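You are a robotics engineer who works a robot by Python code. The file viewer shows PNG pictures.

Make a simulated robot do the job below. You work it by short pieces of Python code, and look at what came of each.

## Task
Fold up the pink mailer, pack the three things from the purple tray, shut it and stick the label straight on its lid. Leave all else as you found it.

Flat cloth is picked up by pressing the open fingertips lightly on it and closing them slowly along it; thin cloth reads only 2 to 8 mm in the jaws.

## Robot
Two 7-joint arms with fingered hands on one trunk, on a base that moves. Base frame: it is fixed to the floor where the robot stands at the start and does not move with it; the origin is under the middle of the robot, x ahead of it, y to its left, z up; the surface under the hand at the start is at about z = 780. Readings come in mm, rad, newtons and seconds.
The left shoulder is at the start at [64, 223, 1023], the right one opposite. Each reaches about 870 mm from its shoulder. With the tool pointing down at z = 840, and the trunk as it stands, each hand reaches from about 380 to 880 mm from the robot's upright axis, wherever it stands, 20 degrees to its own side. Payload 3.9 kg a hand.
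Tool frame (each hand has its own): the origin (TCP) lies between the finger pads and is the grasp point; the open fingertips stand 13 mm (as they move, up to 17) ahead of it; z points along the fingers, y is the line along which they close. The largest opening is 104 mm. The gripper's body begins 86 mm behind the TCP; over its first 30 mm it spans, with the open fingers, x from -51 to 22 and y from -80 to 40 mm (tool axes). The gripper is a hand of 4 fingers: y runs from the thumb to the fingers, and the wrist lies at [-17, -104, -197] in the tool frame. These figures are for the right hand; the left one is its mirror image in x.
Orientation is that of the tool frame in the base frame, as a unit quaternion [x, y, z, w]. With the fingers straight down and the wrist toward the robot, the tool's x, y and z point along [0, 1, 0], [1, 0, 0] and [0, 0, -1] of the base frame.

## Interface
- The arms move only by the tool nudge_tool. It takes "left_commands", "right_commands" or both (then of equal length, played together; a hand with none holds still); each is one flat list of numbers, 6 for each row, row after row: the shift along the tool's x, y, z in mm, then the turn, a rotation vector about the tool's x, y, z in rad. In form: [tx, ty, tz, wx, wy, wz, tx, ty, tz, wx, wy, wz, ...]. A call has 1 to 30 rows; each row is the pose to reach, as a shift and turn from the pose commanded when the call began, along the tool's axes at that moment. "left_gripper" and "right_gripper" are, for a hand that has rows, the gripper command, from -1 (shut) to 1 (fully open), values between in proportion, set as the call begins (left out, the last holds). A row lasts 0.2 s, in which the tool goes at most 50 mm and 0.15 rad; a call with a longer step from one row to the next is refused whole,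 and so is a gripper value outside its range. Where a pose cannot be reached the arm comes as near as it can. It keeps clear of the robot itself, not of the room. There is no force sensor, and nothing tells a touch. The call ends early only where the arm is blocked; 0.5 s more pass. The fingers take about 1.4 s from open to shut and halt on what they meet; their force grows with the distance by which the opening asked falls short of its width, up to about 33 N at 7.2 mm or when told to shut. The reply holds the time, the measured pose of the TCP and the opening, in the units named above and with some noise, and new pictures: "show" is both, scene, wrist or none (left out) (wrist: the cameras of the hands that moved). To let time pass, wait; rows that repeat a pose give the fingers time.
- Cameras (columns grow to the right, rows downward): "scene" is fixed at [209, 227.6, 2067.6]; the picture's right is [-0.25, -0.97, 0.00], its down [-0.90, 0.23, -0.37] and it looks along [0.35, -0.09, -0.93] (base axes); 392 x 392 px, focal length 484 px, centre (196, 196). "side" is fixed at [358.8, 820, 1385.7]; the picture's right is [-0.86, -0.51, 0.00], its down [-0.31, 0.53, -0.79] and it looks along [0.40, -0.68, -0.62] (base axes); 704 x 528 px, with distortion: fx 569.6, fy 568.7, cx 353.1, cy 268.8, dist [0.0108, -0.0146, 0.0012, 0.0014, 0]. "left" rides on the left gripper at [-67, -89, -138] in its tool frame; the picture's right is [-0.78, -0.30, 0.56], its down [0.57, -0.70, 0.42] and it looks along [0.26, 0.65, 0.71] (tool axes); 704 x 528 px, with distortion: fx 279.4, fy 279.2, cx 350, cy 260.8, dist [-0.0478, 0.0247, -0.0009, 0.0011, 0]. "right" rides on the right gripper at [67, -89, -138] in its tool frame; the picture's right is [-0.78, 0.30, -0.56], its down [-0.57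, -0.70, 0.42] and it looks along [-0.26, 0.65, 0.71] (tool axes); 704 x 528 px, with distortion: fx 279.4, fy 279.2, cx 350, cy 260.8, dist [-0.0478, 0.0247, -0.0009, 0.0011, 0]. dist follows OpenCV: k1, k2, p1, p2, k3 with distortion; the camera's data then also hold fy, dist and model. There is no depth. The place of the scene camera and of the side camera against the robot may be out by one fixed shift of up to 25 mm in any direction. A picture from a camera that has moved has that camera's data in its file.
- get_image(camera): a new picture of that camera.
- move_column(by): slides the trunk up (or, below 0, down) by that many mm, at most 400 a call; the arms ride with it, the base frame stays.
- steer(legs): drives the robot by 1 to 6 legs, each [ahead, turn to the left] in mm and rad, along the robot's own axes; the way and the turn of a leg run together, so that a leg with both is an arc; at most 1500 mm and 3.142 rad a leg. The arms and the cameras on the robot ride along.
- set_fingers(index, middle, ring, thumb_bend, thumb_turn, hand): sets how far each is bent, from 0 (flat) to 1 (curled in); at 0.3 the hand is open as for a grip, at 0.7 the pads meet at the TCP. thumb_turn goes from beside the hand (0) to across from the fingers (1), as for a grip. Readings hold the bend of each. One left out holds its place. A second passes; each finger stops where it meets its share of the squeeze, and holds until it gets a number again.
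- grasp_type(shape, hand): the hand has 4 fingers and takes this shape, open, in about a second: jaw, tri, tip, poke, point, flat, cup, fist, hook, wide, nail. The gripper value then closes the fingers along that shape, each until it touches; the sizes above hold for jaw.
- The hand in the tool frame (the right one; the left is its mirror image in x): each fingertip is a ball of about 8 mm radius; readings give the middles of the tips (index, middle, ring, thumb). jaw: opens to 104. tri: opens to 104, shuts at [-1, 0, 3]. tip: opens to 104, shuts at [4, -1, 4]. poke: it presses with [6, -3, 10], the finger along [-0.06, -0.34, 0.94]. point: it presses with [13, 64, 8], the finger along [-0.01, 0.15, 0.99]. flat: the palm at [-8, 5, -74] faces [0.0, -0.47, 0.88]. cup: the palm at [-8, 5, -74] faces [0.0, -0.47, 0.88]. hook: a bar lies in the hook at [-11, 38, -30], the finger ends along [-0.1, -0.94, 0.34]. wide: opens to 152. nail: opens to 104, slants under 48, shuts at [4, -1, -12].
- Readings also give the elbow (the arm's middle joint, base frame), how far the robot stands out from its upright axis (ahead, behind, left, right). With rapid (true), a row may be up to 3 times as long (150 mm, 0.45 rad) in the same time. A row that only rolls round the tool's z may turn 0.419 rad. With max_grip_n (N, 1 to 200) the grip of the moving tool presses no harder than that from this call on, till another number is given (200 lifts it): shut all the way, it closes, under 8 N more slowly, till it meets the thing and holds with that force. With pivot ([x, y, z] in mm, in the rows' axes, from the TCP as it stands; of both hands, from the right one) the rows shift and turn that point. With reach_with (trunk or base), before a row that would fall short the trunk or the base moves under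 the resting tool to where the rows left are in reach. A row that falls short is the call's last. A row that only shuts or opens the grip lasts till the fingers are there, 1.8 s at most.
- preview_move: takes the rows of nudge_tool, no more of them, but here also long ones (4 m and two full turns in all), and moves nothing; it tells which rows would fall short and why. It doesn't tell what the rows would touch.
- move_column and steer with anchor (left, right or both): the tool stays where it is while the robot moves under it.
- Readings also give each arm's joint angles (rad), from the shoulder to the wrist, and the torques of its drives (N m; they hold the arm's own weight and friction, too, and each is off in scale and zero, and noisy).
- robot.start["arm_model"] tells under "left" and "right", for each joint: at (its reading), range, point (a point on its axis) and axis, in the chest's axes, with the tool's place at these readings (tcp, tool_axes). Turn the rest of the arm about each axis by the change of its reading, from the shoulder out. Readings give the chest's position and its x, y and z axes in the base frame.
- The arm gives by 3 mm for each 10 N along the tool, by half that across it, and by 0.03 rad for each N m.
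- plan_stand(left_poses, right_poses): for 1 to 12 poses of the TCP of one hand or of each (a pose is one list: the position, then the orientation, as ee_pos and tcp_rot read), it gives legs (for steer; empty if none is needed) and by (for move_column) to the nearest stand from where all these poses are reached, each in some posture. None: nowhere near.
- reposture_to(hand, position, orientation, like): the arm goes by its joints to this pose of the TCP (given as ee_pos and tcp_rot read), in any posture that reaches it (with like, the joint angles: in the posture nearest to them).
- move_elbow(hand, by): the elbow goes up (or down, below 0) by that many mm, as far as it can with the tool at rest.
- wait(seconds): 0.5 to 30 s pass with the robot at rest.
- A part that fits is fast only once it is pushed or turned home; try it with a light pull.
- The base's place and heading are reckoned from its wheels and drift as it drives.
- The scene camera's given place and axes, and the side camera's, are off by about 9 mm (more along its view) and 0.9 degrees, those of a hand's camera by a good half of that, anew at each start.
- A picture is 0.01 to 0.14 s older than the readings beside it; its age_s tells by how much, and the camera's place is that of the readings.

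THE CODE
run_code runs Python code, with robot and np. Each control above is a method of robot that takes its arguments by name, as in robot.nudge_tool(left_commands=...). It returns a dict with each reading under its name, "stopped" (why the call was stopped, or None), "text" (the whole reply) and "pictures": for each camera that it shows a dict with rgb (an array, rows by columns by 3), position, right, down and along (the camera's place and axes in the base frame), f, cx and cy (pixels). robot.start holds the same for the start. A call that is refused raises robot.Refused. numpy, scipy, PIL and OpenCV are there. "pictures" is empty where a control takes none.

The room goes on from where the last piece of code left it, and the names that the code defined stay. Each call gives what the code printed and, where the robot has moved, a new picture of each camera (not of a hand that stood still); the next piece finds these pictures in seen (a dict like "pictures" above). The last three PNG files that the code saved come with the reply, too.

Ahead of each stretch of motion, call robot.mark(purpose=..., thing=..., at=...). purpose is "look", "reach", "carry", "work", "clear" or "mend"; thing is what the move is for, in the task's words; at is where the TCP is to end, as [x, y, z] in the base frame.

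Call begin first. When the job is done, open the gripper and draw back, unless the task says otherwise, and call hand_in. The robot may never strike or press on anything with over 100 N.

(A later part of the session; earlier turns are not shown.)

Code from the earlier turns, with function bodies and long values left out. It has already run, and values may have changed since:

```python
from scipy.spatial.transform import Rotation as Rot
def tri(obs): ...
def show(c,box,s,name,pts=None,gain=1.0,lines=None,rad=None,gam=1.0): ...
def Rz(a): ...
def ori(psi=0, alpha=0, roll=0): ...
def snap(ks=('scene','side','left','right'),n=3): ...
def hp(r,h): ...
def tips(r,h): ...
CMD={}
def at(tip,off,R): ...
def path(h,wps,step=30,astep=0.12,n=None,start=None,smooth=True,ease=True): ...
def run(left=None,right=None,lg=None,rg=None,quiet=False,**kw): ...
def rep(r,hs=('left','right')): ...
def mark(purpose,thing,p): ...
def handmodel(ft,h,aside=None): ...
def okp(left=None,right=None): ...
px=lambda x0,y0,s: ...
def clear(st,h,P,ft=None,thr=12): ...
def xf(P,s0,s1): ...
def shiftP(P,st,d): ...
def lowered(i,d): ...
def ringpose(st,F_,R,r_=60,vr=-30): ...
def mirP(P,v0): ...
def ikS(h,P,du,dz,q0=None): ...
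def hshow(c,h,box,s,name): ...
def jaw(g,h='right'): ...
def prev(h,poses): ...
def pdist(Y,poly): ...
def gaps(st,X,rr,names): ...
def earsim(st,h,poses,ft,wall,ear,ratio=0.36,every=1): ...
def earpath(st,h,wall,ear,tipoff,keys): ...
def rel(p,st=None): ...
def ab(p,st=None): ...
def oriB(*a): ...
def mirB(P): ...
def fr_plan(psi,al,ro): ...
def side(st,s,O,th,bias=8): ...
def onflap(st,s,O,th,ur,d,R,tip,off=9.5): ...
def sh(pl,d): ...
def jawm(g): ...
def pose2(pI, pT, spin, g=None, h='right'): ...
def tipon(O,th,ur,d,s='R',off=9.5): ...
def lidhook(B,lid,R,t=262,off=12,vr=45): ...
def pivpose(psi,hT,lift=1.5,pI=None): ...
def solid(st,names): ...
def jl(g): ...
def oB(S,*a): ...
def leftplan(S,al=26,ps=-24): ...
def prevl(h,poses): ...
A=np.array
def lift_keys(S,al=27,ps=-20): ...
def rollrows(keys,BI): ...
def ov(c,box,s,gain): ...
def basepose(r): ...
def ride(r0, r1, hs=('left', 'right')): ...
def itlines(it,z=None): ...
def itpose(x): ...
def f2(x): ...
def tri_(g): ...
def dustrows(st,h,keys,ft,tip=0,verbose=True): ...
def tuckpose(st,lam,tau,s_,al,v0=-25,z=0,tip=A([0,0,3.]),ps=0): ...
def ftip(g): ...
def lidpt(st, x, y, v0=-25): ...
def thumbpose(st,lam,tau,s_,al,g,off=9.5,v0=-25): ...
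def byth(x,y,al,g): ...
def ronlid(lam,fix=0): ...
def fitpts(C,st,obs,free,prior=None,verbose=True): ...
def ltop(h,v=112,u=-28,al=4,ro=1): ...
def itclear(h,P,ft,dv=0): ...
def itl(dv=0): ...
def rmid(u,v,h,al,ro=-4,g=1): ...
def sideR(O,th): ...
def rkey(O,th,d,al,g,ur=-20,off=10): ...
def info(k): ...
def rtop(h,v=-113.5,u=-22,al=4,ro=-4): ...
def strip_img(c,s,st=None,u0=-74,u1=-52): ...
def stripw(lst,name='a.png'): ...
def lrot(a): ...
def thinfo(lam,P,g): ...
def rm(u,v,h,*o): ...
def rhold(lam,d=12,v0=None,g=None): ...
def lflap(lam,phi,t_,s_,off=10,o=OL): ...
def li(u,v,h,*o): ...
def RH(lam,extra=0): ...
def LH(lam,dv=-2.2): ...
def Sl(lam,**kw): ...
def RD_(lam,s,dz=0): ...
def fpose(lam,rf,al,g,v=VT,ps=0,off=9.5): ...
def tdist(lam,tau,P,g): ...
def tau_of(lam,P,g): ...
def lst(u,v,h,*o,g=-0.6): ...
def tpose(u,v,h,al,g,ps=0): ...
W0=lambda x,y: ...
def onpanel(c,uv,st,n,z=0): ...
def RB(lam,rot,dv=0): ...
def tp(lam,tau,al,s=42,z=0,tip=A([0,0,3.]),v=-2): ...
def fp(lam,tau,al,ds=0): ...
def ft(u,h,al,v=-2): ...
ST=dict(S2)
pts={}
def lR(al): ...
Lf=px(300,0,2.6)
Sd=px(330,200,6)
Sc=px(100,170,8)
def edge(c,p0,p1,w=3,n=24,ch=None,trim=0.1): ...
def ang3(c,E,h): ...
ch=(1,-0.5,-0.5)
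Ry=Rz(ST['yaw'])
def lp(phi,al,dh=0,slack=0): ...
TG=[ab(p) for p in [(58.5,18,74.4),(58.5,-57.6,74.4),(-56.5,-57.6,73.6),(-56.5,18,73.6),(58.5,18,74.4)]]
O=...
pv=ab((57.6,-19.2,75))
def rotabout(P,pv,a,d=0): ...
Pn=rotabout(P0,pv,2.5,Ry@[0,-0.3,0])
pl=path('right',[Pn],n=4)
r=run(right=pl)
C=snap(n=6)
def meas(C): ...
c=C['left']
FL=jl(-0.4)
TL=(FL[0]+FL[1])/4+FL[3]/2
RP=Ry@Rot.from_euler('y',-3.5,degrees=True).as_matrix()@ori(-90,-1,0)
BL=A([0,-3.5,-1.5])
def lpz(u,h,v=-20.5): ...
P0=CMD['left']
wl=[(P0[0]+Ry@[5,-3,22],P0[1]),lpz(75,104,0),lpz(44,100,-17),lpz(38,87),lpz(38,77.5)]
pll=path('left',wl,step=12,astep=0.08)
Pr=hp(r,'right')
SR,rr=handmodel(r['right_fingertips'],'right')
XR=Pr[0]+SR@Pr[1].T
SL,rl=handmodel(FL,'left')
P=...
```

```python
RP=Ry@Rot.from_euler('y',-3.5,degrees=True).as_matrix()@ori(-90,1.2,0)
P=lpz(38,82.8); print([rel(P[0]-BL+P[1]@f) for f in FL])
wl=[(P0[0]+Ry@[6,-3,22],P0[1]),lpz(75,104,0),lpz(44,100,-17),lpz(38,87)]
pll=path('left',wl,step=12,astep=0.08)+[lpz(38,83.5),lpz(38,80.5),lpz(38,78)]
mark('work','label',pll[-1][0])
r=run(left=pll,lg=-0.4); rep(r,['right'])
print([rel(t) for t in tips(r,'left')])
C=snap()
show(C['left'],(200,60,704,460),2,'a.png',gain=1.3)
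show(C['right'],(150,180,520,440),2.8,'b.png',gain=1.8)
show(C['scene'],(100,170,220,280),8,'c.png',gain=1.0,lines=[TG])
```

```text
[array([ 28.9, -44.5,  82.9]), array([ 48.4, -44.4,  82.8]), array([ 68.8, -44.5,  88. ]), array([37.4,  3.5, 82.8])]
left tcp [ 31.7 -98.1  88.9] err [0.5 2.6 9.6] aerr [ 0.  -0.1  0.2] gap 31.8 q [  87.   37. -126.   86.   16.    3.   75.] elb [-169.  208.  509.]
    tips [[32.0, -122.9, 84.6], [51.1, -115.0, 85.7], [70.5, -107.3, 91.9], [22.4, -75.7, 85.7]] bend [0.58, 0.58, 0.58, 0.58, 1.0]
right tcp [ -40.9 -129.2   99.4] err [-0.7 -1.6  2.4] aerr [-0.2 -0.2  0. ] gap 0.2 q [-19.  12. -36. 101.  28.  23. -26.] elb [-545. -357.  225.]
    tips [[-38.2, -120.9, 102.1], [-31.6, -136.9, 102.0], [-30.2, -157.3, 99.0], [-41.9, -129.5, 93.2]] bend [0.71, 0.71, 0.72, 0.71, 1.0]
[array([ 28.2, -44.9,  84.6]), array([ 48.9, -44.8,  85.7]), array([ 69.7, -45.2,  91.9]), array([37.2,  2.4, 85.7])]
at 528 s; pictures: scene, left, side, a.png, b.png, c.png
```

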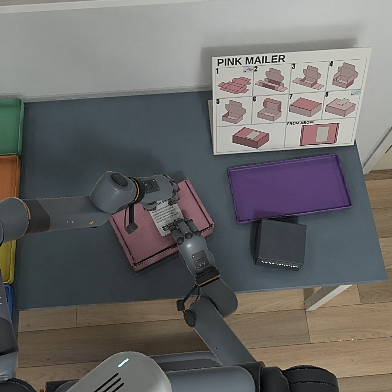

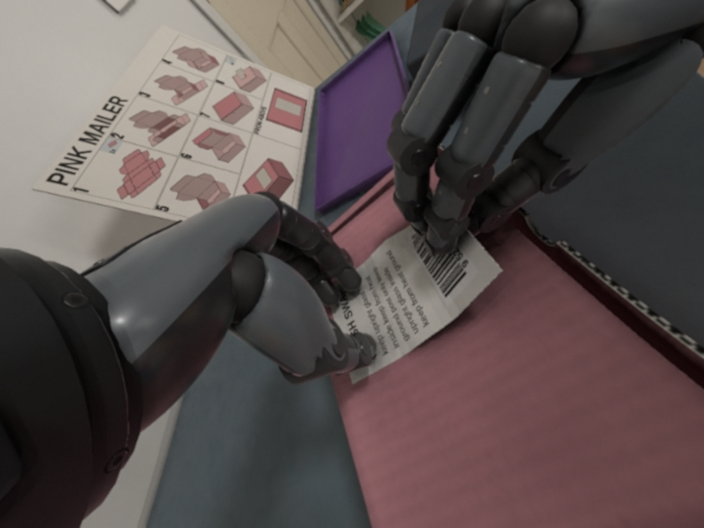

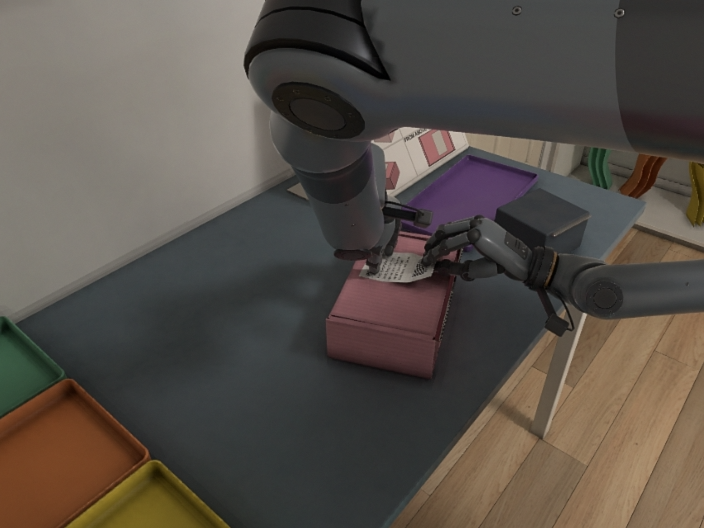

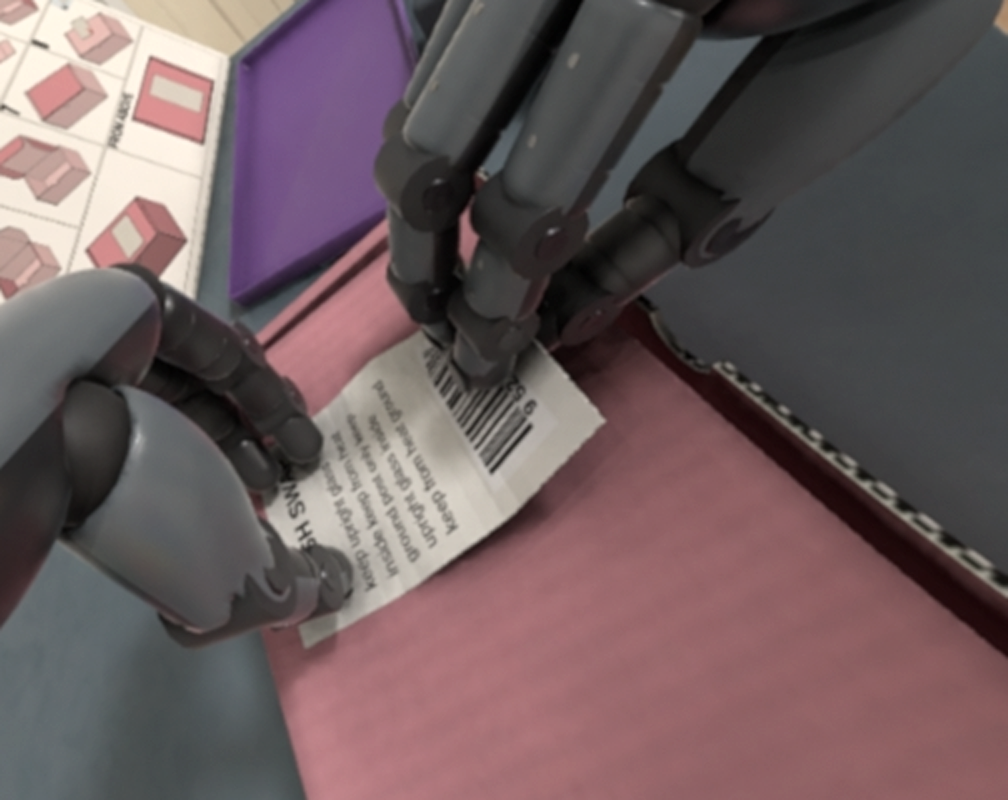

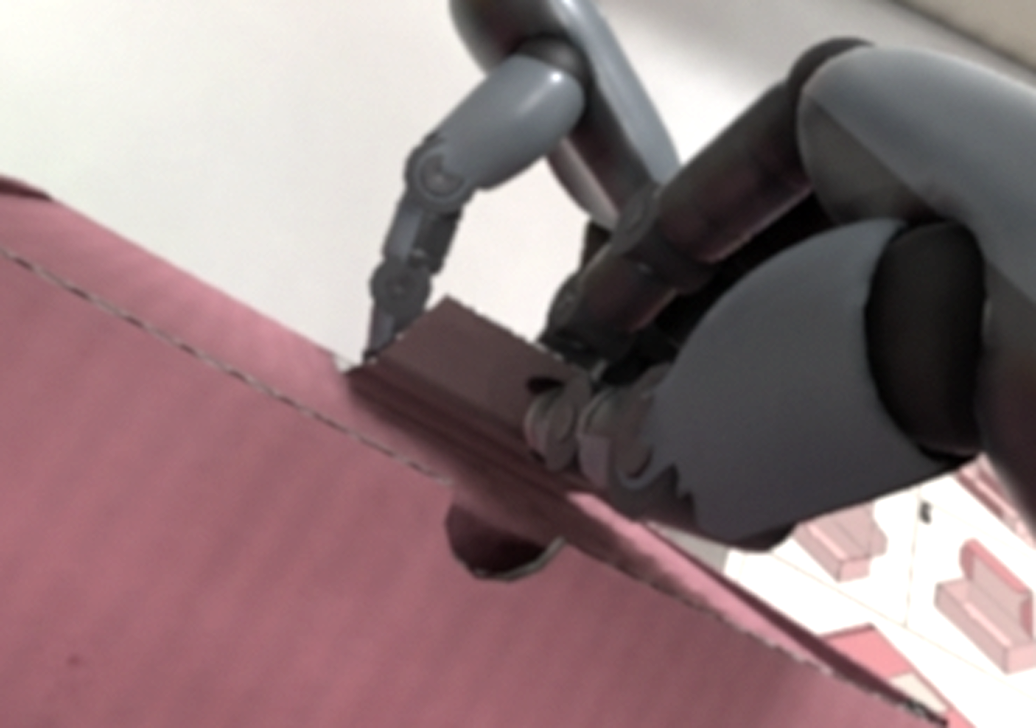

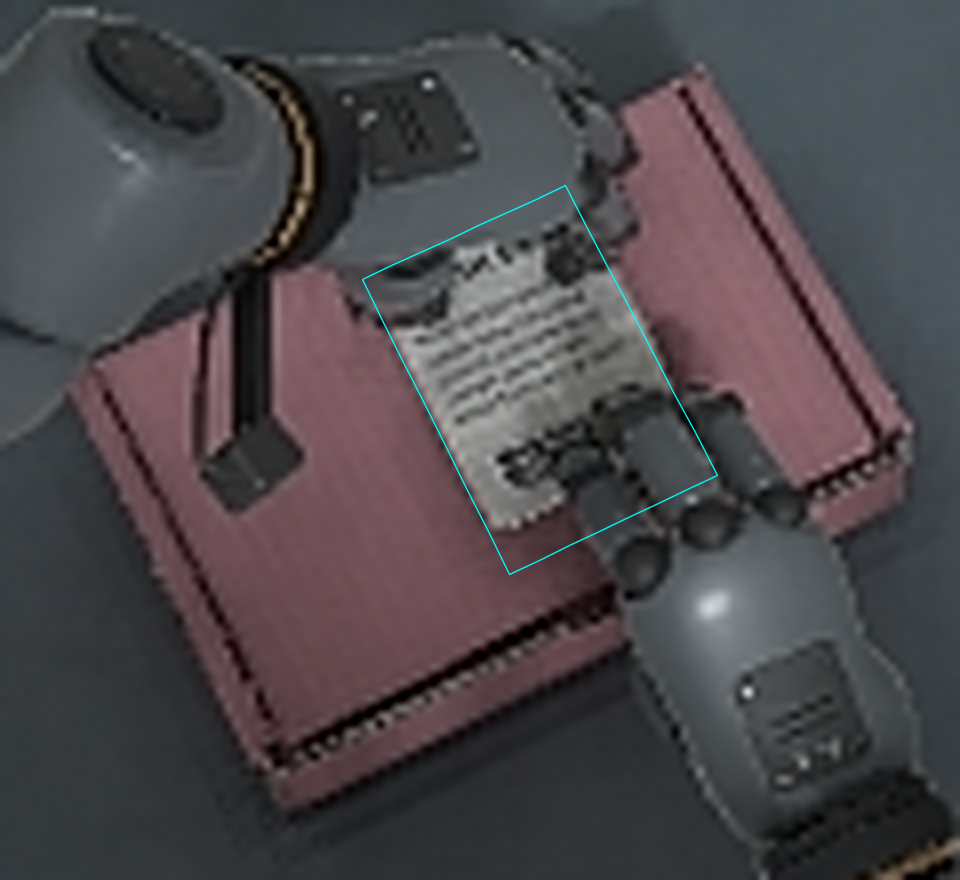

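```python
P0=CMD['right']
pl=[P0]+path('right',[(P0[0]+Ry@[-12,0,4],P0[1]),(P0[0]+Ry@[-42,0,14],P0[1])],step=8)
mark('clear','label',pl[-1][0])
r=run(right=pl,rg=-0.75); rep(r,['left'])
C=snap()
show(C['left'],(200,60,704,460),2,'a.png',gain=1.3)
show(C['right'],(150,180,520,440),2.8,'b.png',gain=1.8)
show(C['side'],(330,200,500,340),6,'c.png',gain=1.3,lines=[TG])
```

```text
right tcp [ -81.  -146.3  111.7] err [-1.9 -2.7  0.7] aerr [-0.1 -0.2  0.2] gap 14.5 q [-27.  15. -36. 108.  26.  24. -25.] elb [-580. -371.  240.]
    tips [[-73.8, -135.7, 122.5], [-68.4, -153.5, 121.4], [-63.8, -173.6, 121.7], [-85.2, -146.4, 96.6]] bend [0.65, 0.65, 0.65, 0.64, 1.0]
left tcp [  32.  -101.5   88.6] err [ 0.8 -0.8  9.3] aerr [-0.1  0.   0.2] gap 33.4 q [  87.   37. -125.   86.   16.    3.   75.] elb [-171.  210.  511.]
    tips [[34.3, -129.9, 83.1], [51.3, -118.4, 85.4], [70.7, -110.7, 91.6], [23.4, -79.9, 86.0]] bend [0.54, 0.58, 0.58, 0.57, 1.0]
at 531 s; pictures: scene, right, side, a.png, b.png, c.png
```

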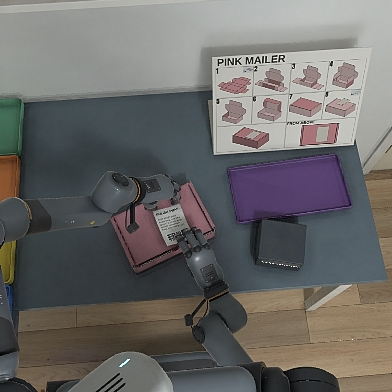

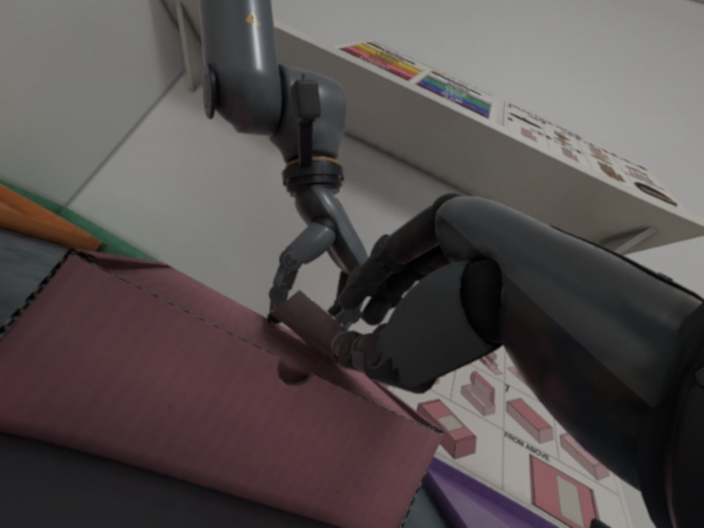

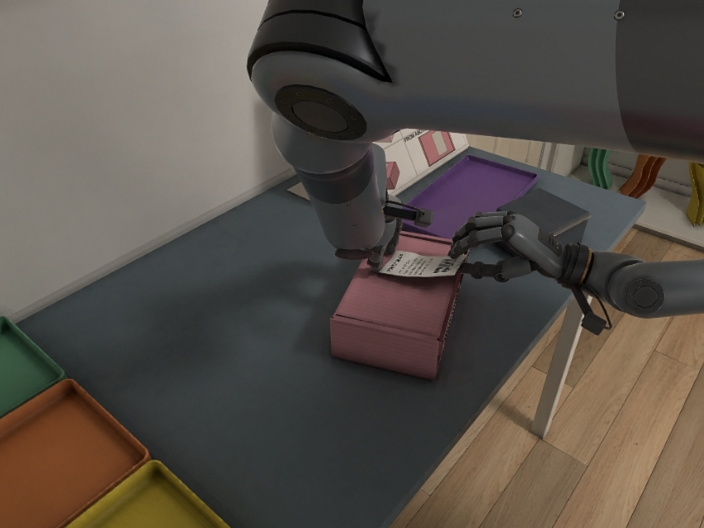

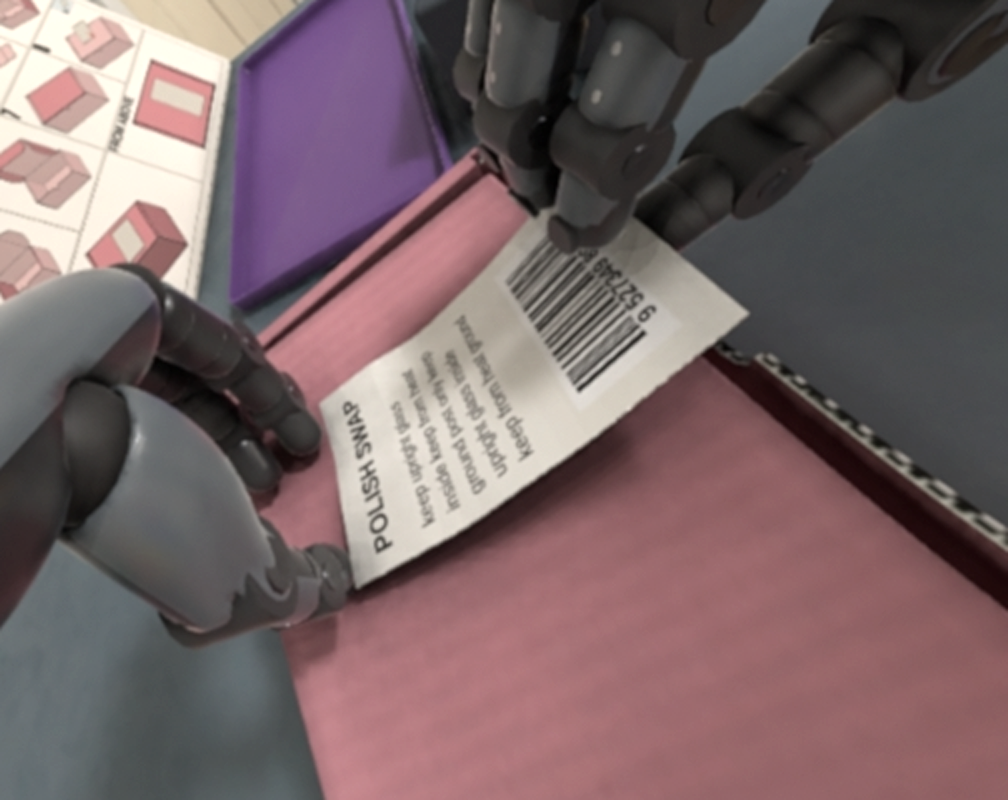

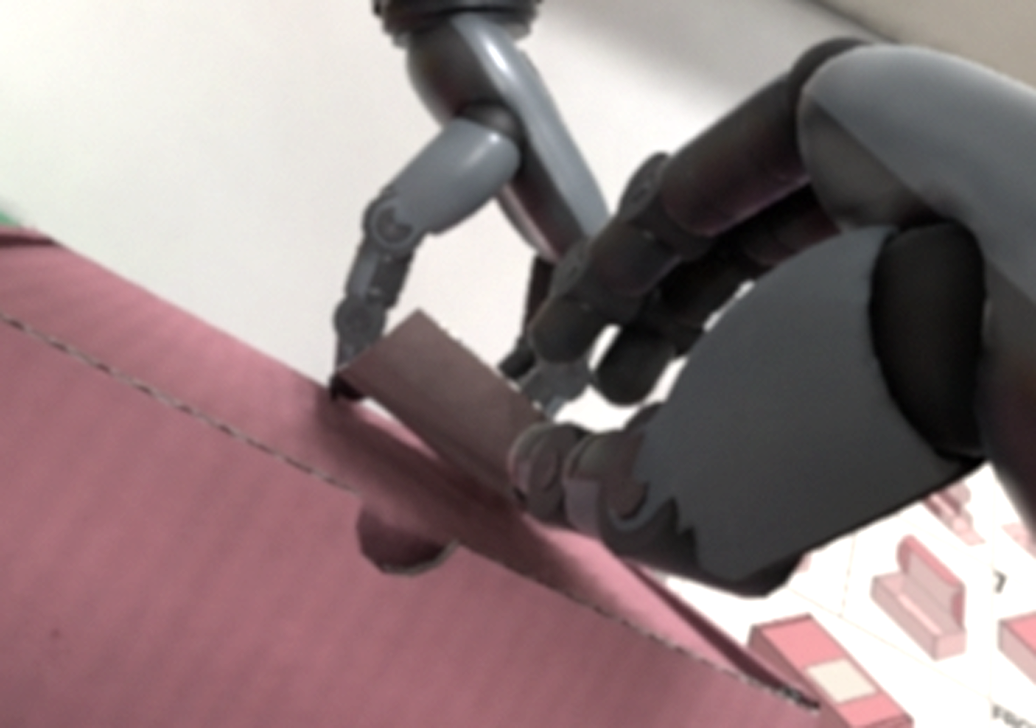

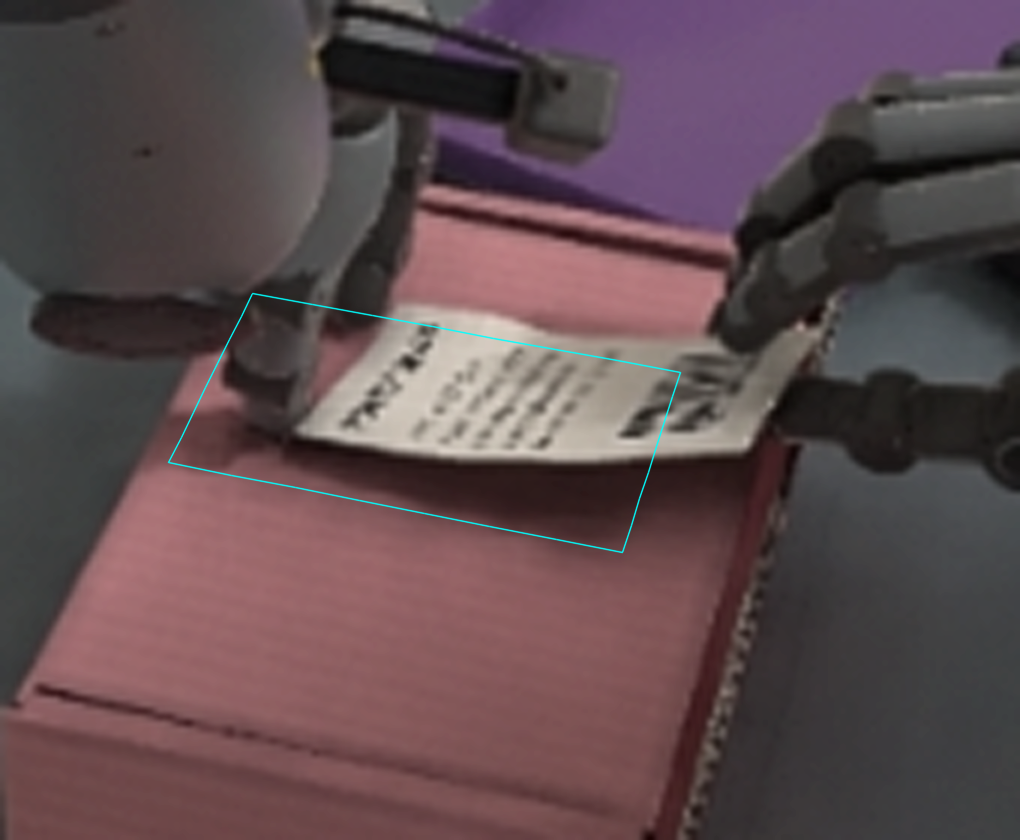

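```python
C=snap(n=8)
show(C['left'],(330,130,600,380),4,'a.png',gain=1.3)
show(C['right'],(250,270,400,380),7,'b.png',gain=2.2,pts=tips(r,'right'))
show(C['scene'],(100,170,220,280),8,'c.png',gain=1.0,lines=[TG],pts=tips(r,'right'))
print(np.round(r['right_fingertips'],1)); print([rel(t) for t in tips(r,'right')],[rel(t) for t in tips(r,'left')])
print(r['text'])
```

```text
[[  7.8  14.1   4.5]
 [-10.7  13.4   3.2]
 [-31.1  13.2  -0.3]
 [  0.7 -15.2   3.6]]
[array([-74.5, -16.7, 122.5]), array([-76.2, -35.1, 121.4]), array([-79.7, -55.5, 121.7]), array([-89.1, -22.1,  96.6])] [array([ 27.7, -52.3,  83.1]), array([ 47.8, -48.1,  85.4]), array([ 68.7, -48.4,  91.6]), array([36.6, -1.9, 86. ])]
time_s: 531.2
left_ee_pos: [680.3, 180.0, 868.2]
left_tcp_rot: [0.993, 0.113, 0.031, 0.008]
left_finger_gap: 33.4
left_shape: jaw
left_bend: [0.54, 0.58, 0.58, 0.57, 1.0]
left_fingertips: [[-9.0, 27.0, 5.6], [11.2, 22.9, 4.4], [32.4, 23.4, -0.5], [0.2, -23.3, 2.1]]
left_joint angles: [1.511, 0.644, -2.185, 1.496, 0.279, 0.045, 1.312]
left_joint torques: [12.38, 7.07, 0.9, -0.36, -0.14, -0.55, -0.17]
left_elbow: [531.2, 520.7, 1290.8]
right_ee_pos: [561.5, 154.3, 891.3]
right_tcp_rot: [0.549, 0.657, 0.416, 0.305]
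right_finger_gap: 14.5
right_shape: jaw
right_bend: [0.65, 0.65, 0.65, 0.64, 1.0]
right_fingertips: [[7.8, 14.1, 4.5], [-10.7, 13.4, 3.2], [-31.1, 13.2, -0.3], [0.7, -15.2, 3.6]]
right_joint angles: [-0.468, 0.269, -0.634, 1.892, 0.457, 0.414, -0.436]
right_joint torques: [2.24, -0.43, 0.91, 6.17, -0.84, 0.66, -0.12]
right_elbow: [32.0, 14.6, 1019.5]
right joints allow a turn about the tool's z of: [0.524, -5.236]
trunk travel left (down, up): [-735.0, 205.0]
robot x, y, heading: [119.7, 277.3, -0.157]
stands out: [627.0, 244.0, 375.0, 344.0]
chest position: [120.4, 281.5, 1283.0]
chest axes: [[0.9881, -0.1541, 0.0013], [0.1541, 0.9881, 0.0006], [-0.0014, -0.0004, 1.0]]
at 531 s; pictures: a.png, b.png, c.png
```

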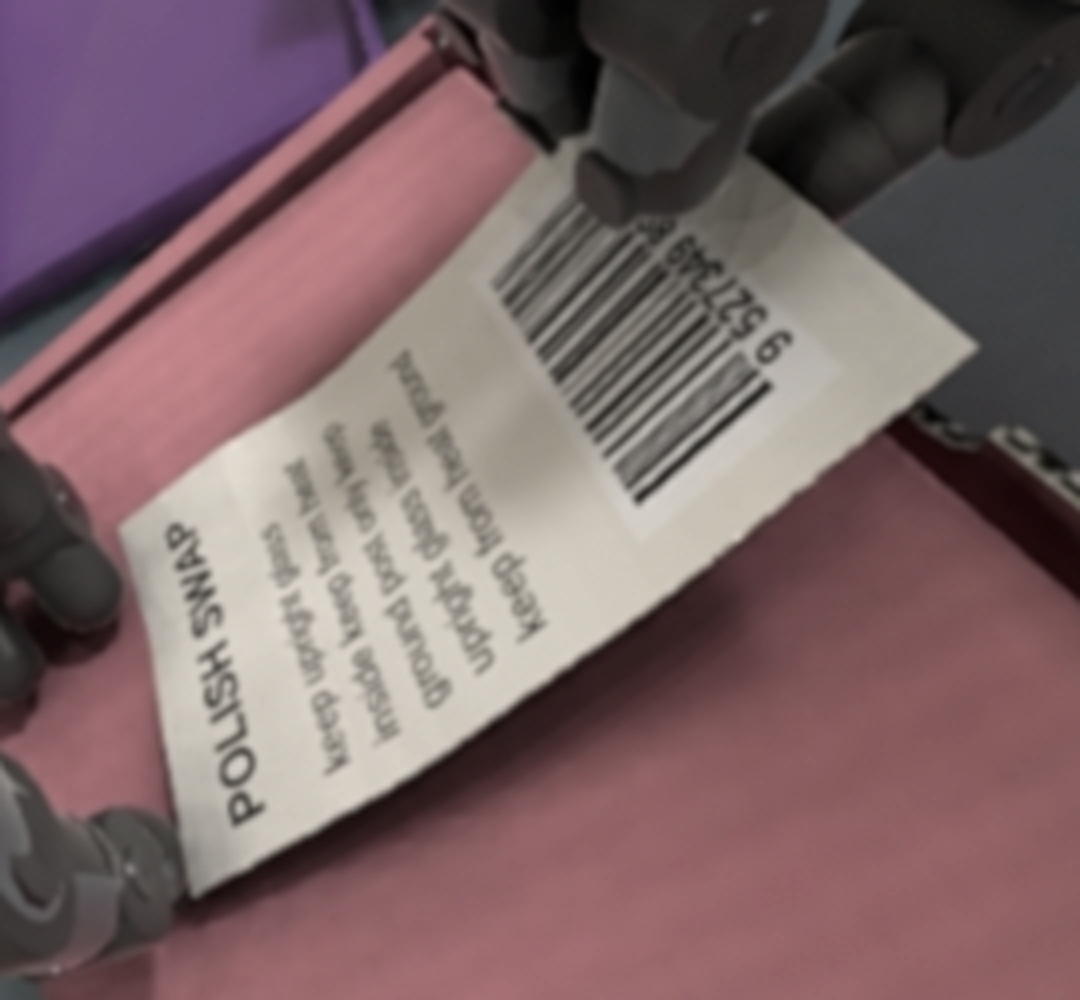

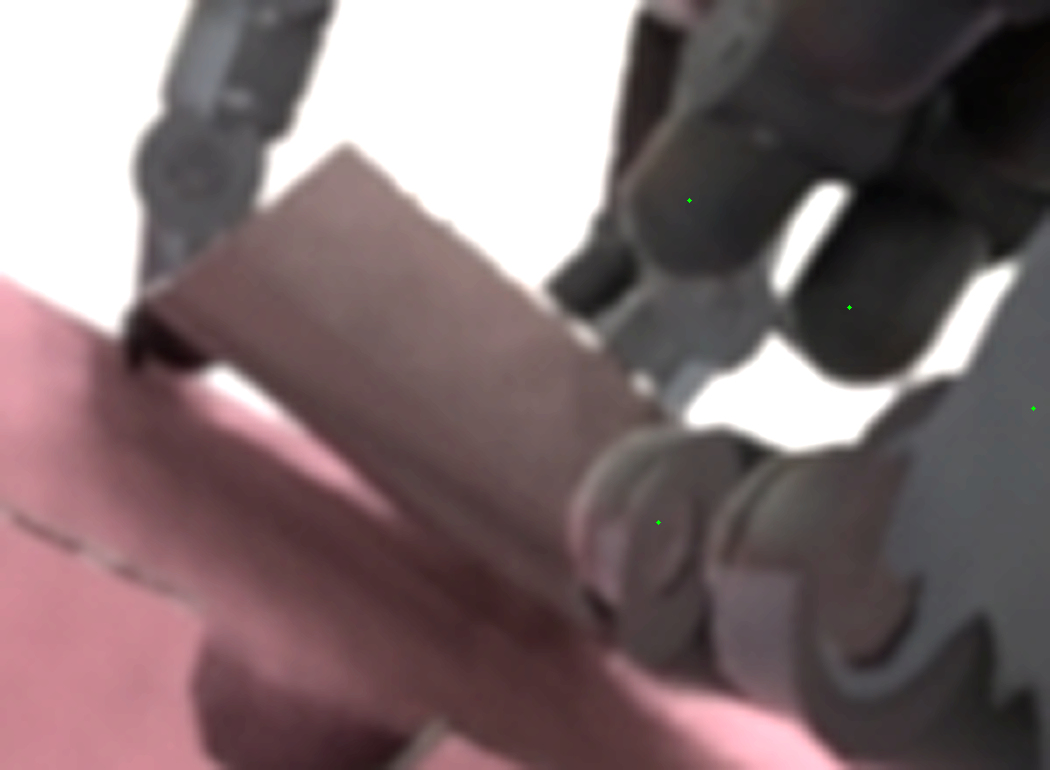

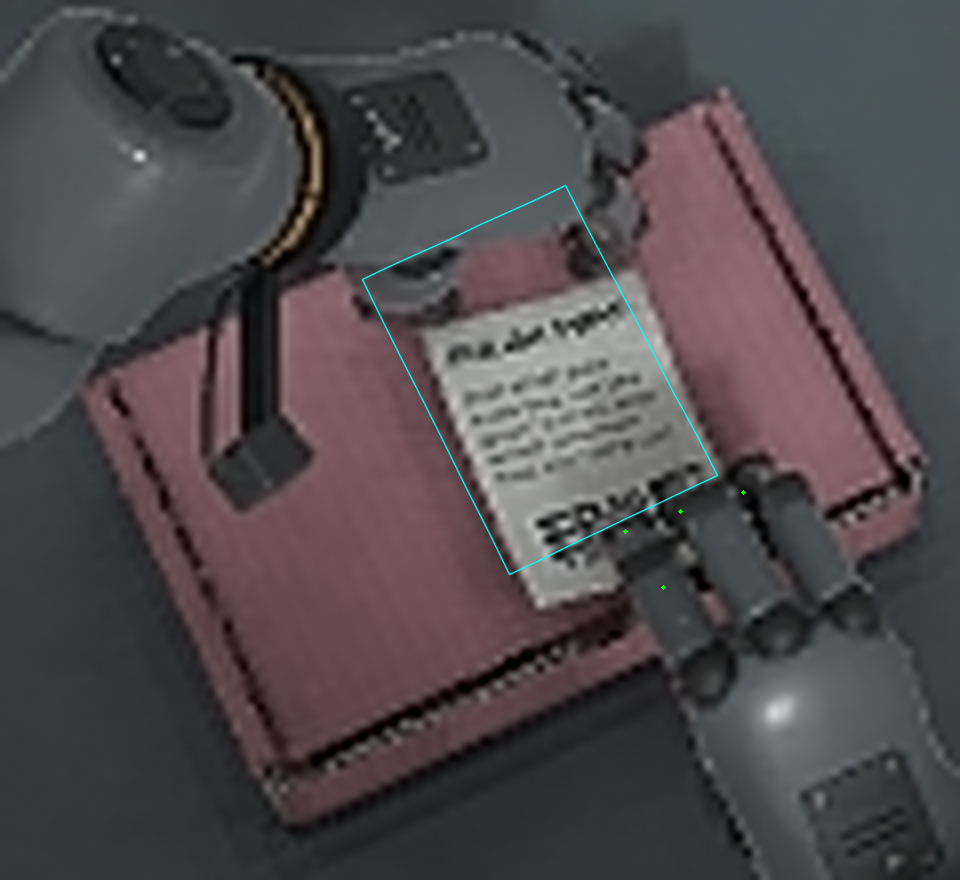

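```python
Lf=px(330,130,4); Rr=px(250,270,7); Pm=hp(r,'right')
O={'fl':[('left',Lf(194,897)),('side',Sd(295,433)),('scene',Sc(421,328))],
   'fr':[('left',Lf(120,524)),('side',Sd(397,305)),('scene',Sc(637,270))],
   'nl':[('left',Lf(978,346)),('side',Sd(748,451)),('scene',Sc(539,608)),('right',Rr(347,143))],
   'r1':[('left',Lf(228,441)),('side',Sd(492,312))],'r2':[('left',Lf(318,380)),('side',Sd(555,335))]}
for n,o in O.items():
    X,e=tri([(C[k],uv) for k,uv in o]); pts[n]=X; print(n,rel(X),e,((X-Pm[0])@Pm[1]).round(1))
show(C['side'],(310,220,490,390),5.5,'a.png',gain=1.4)
show(C['side'],(370,240,480,290),9,'b.png',gain=1.4)
show(C['right'],(0,200,520,528),2,'c.png',gain=1.8)
```

```text
fl [29.5  8.6 84.4] [1.1, 0.8, 0.2] [ 32.2  27.8 114.7]
fr [ 20.8 -66.2  73.6] [1.3, 0.5, 0.2] [-43.2  18.2 110.8]
nl [-81.5  16.2 110.3] [5.6, 1.1, 0.5, 2.6] [39.8 -1.7  4.6]
r1 [ -5.7 -62.7  78.4] [0.5, 0.2] [-39.8   9.9  85.3]
r2 [-23.4 -64.4  73.8] [1.8, 0.8] [-42.   -2.3  71.7]
at 531 s; pictures: a.png, b.png, c.png
```

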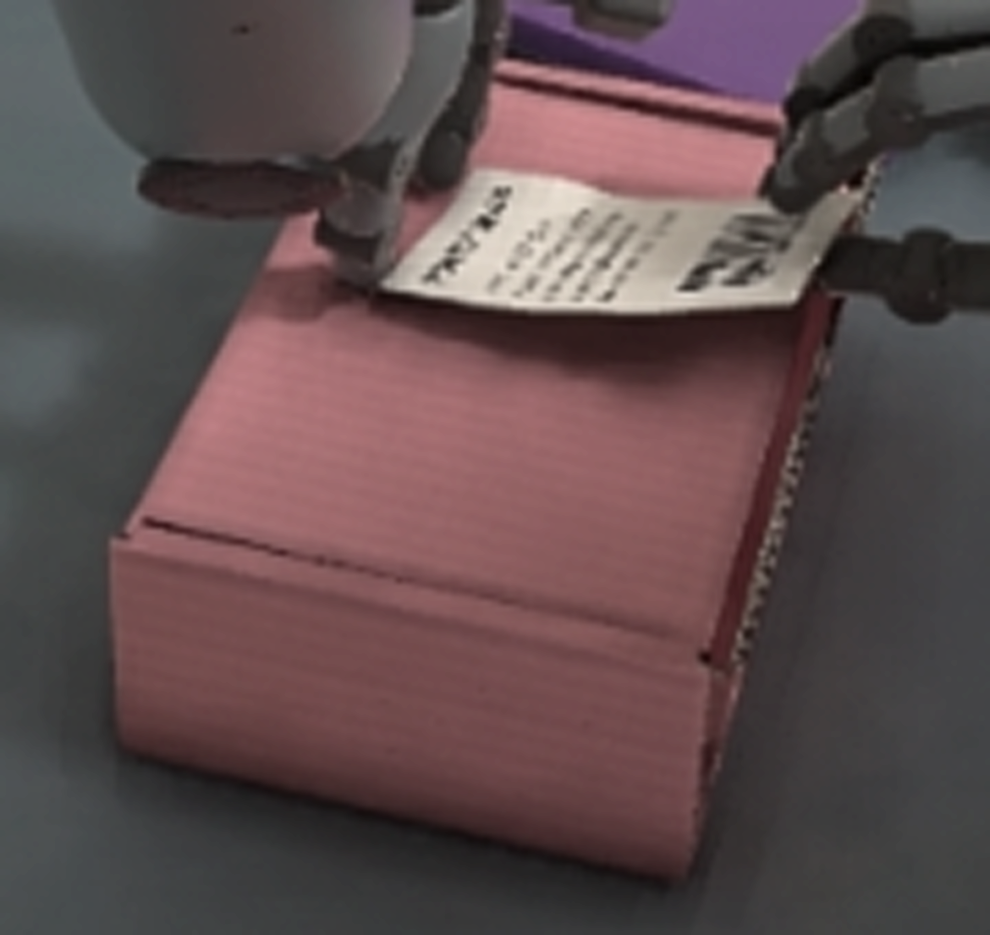

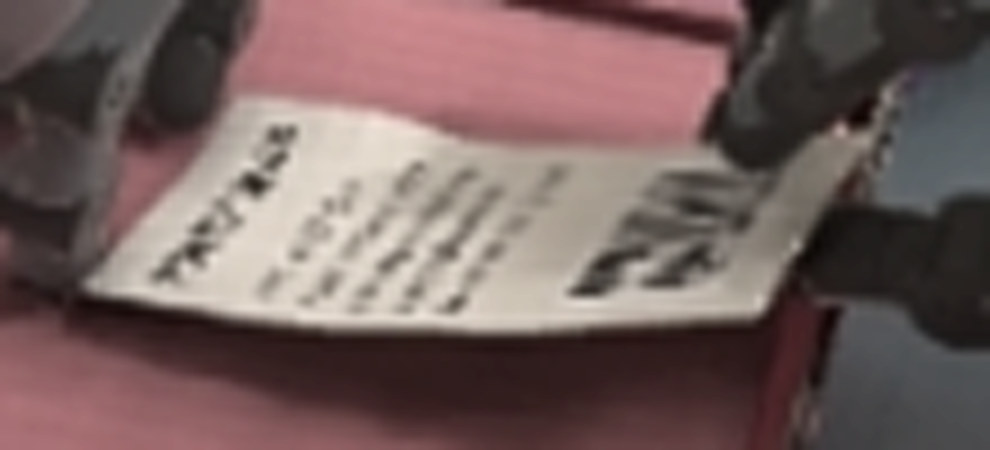

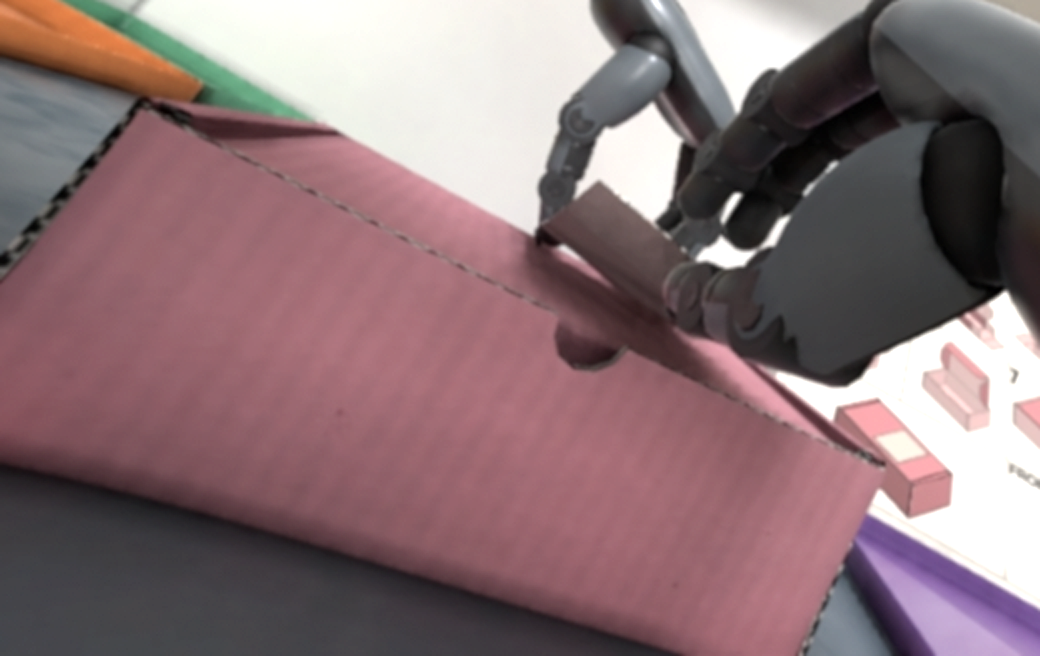

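```python
S5=px(310,220,5.5); R2=px(0,200,2)
obs=[('side','oL',(76,192,-1.5),S5(110,538)),('side','oL',(-76,192,-1.5),S5(712,668)),('side','oL',(-76,118,-1.5),S5(692,878)),('side','oL',(76,118,-1.5),S5(120,750)),
('scene','oL',(76,192,-1.5),Sc(82,390)),('scene','oR',(76,-192,-1.5),Sc(727,87)),('scene','F',(-74,115,-1.5),Sc(290,830)),('scene','F',(-74,-115,-1.5),Sc(920,528)),
('left','lid',(292,-107,-1.5),Lf(460,66)),('left','F',(-147,11),Lf(995,428)),
('right','F',(-147,115),R2(143,105)),('right','F',(-147,-115),R2(885,465)),('right','F',(-147,11),R2(555,316))]
Ry_old=Ry
S2=fitpts(C,ST,obs,['u','v','yaw','lid','F'],prior={'F':3,'lid':2})
ST=dict(S2); Ry=Rz(ST['yaw'])
for n in ('nl','fl','fr','r2'): print(n,rel(pts[n]))
print([rel(t) for t in tips(r,'right')],[rel(t) for t in tips(r,'left')])
Pt=(Pm[0]+Ry@[14,0,-3],Pm[1]); print(clear(ST,'right',Pt,r['right_fingertips'],20))
```

```text
{'u': -18.0, 'v': -99.1, 'yaw': 21.7, 'lid': 92.4, 'F': 87.2} res [0.6 0.7 0.7 1.1 1.6 0.6 1.9 1.6 0.2 1.3 5.9 4.4 1.6]
nl [-72.7  19.4 110.3]
fl [38.4 13.  84.4]
fr [ 30.4 -61.9  73.6]
r2 [-13.8 -60.6  73.8]
[array([-65.4, -13.4, 122.5]), array([-66.9, -31.8, 121.4]), array([-70.1, -52.3, 121.7]), array([-79.9, -19. ,  96.6])] [array([ 37.2, -47.9,  83.1]), array([ 57.3, -43.5,  85.4]), array([ 78.1, -43.6,  91.6]), array([45.6,  2.6, 86. ])]
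{'F': (12.9, 't9', 'in'), 'lid': (15.9, 't10', 'out'), 'tuck': (17.8, 't10', 'in')}
at 531 s; pictures: none, as the robot has not moved
```

```python
P0=CMD['right']
pl=path('right',[(P0[0]+Ry@[14.5,0,-3.5],P0[1])],step=4)
mark('mend','label',pl[-1][0])
r=run(right=pl)
C=snap(n=5); Pm=hp(r,'right')
EP=[pts[k] for k in ('nl','fl','fr','r1','r2')]
show(C['left'],(330,130,600,380),4,'a.png',gain=1.3,pts=EP)
show(C['right'],(250,270,400,380),7,'b.png',gain=2.2,pts=EP)
show(C['side'],(370,240,480,290),9,'c.png',gain=1.4,pts=EP)
```

```text
right tcp [ -67.4 -142.1  108.7] err [-1.8 -3.8  1.2] aerr [-0.1 -0.2  0.2] gap 13.6 q [-25.  14. -36. 106.  27.  23. -25.] elb [-571. -363.  235.]
    tips [[-60.2, -131.5, 119.5], [-54.8, -149.2, 118.4], [-50.2, -169.4, 118.7], [-72.4, -142.5, 96.5]] bend [0.65, 0.65, 0.65, 0.64, 1.0]
at 533 s; pictures: scene, right, side, a.png, b.png, c.png
```

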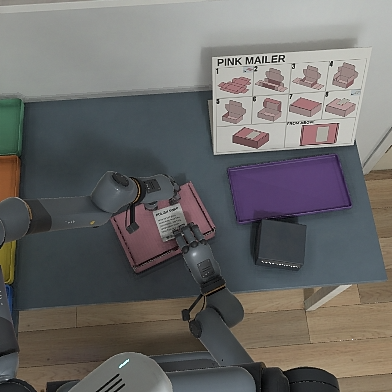

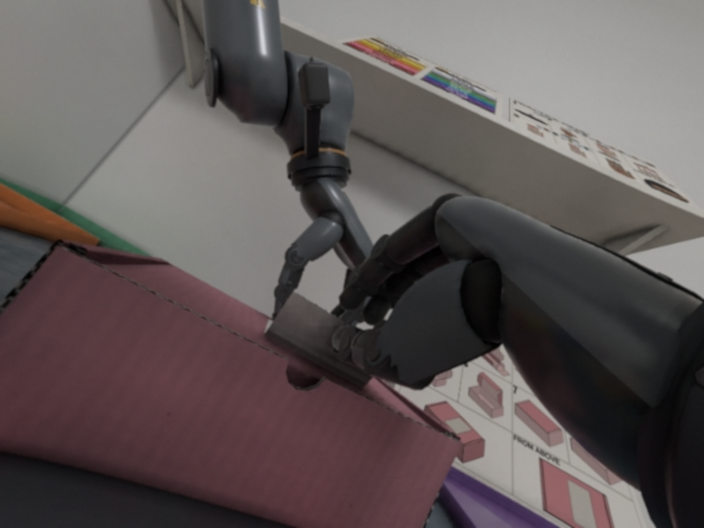

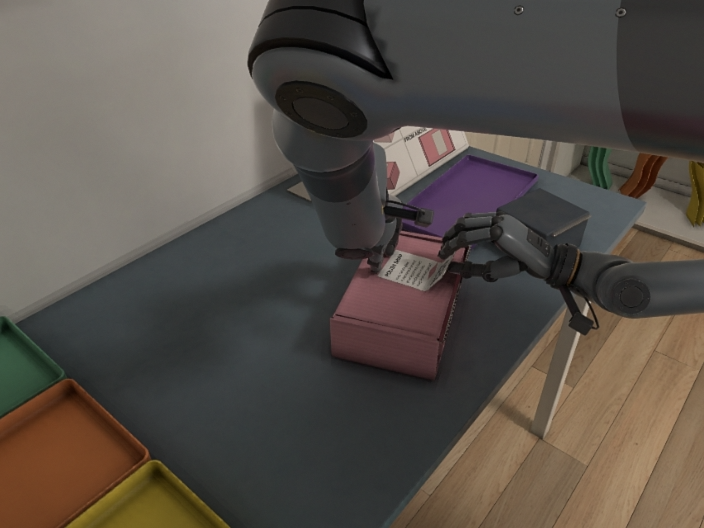

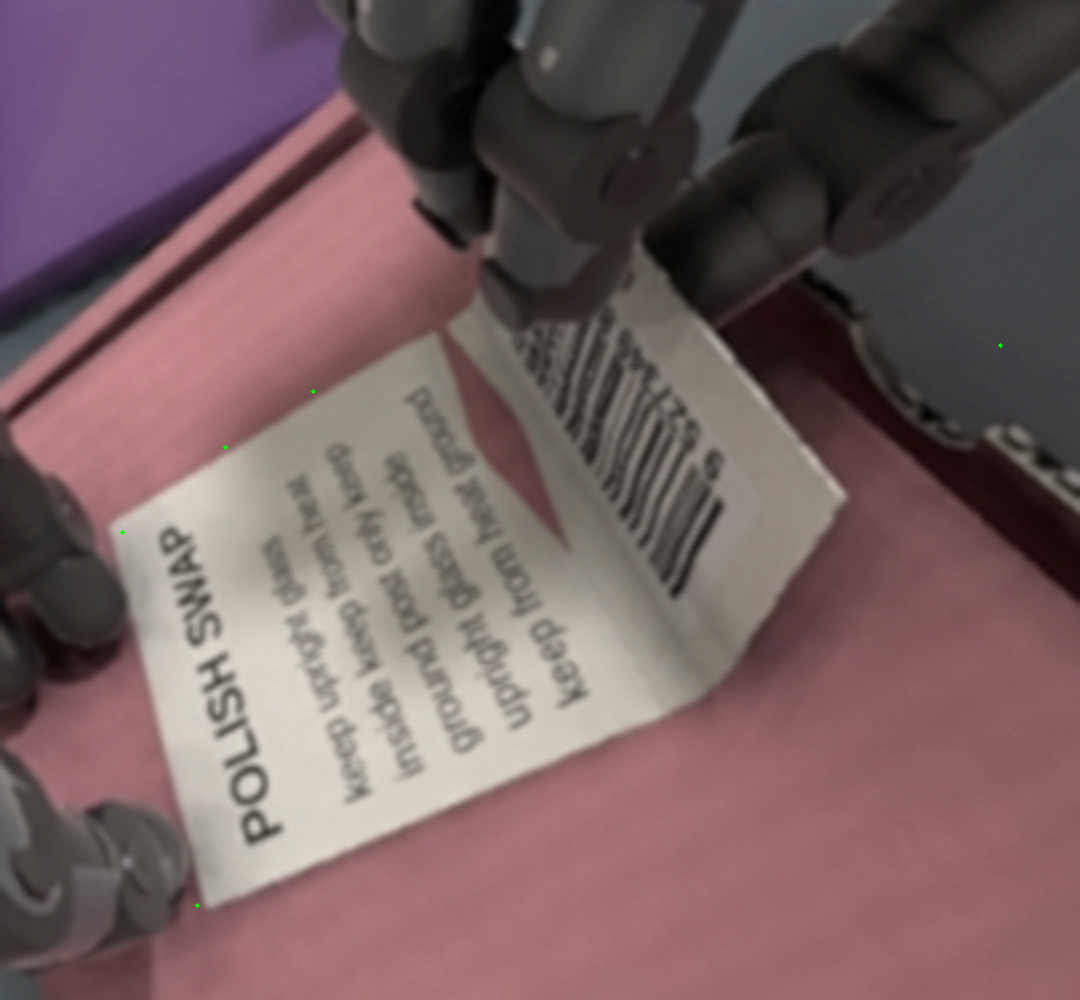

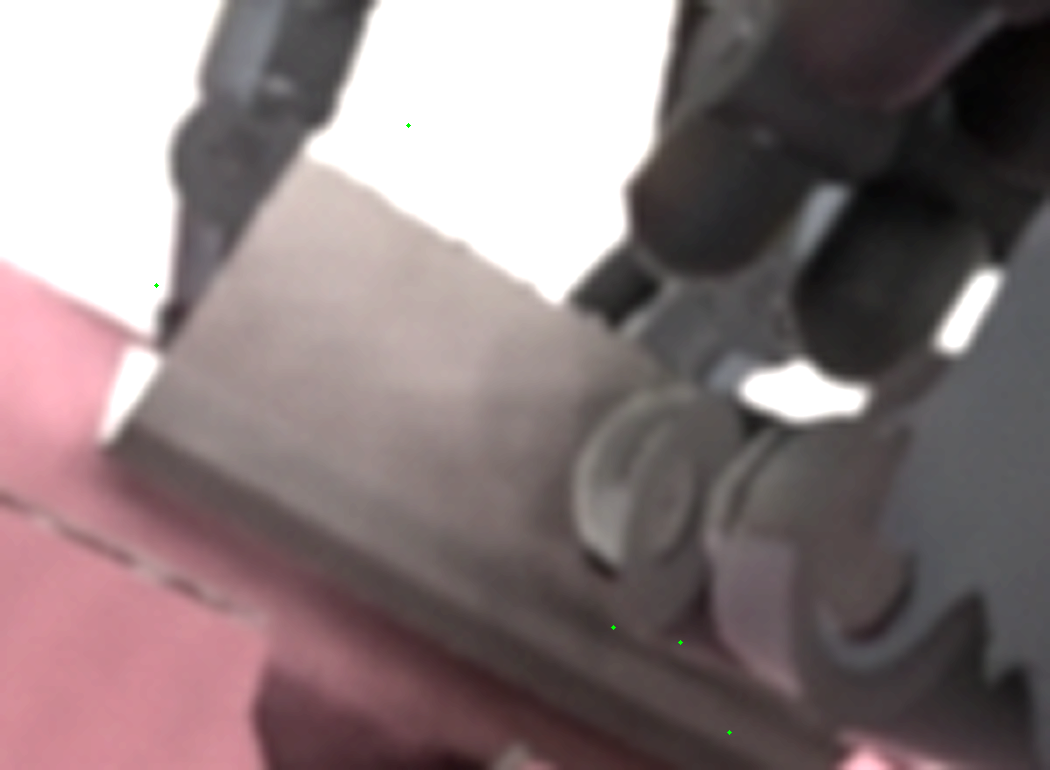

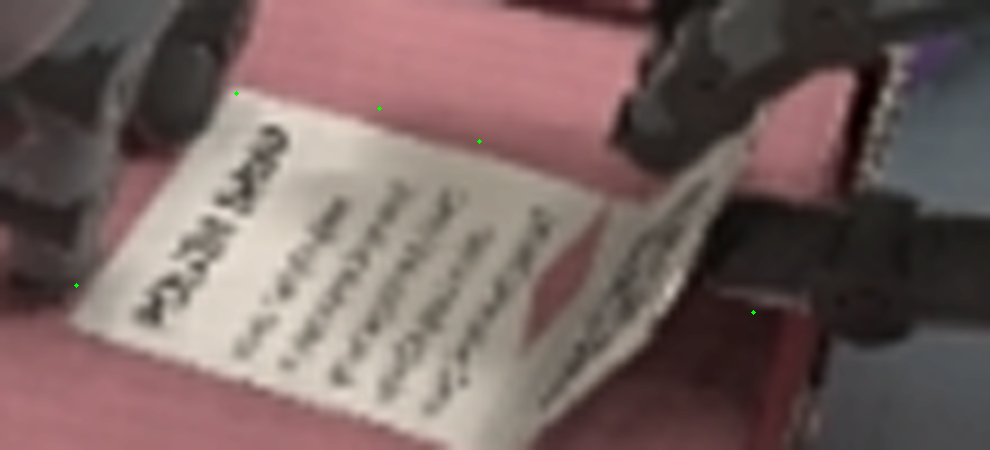

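```python
show(C['side'],(370,235,480,305),9,'a.png',gain=1.4)
show(C['scene'],(140,190,210,260),13,'b.png',gain=1.0,pts=tips(r,'right'))
show(C['right'],(240,270,420,410),5.5,'c.png',gain=2.0,pts=tips(r,'right'),rad=8)
print(np.round(r['right_fingertips'],1),[rel(t) for t in tips(r,'right')]); print(r['right_joint torques'])
```

```text
[[  7.8  14.1   4.5]
 [-10.7  13.4   3.2]
 [-31.1  13.2  -0.3]
 [  0.7 -13.1   1.5]] [array([-51.2, -14.4, 119.5]), array([-52.7, -32.9, 118.4]), array([-55.9, -53.3, 118.7]), array([-66.6, -20.2,  96.5])]
[2.28, -0.45, 2.31, 5.38, -0.68, 0.53, -0.23]
at 533 s; pictures: a.png, b.png, c.png
```

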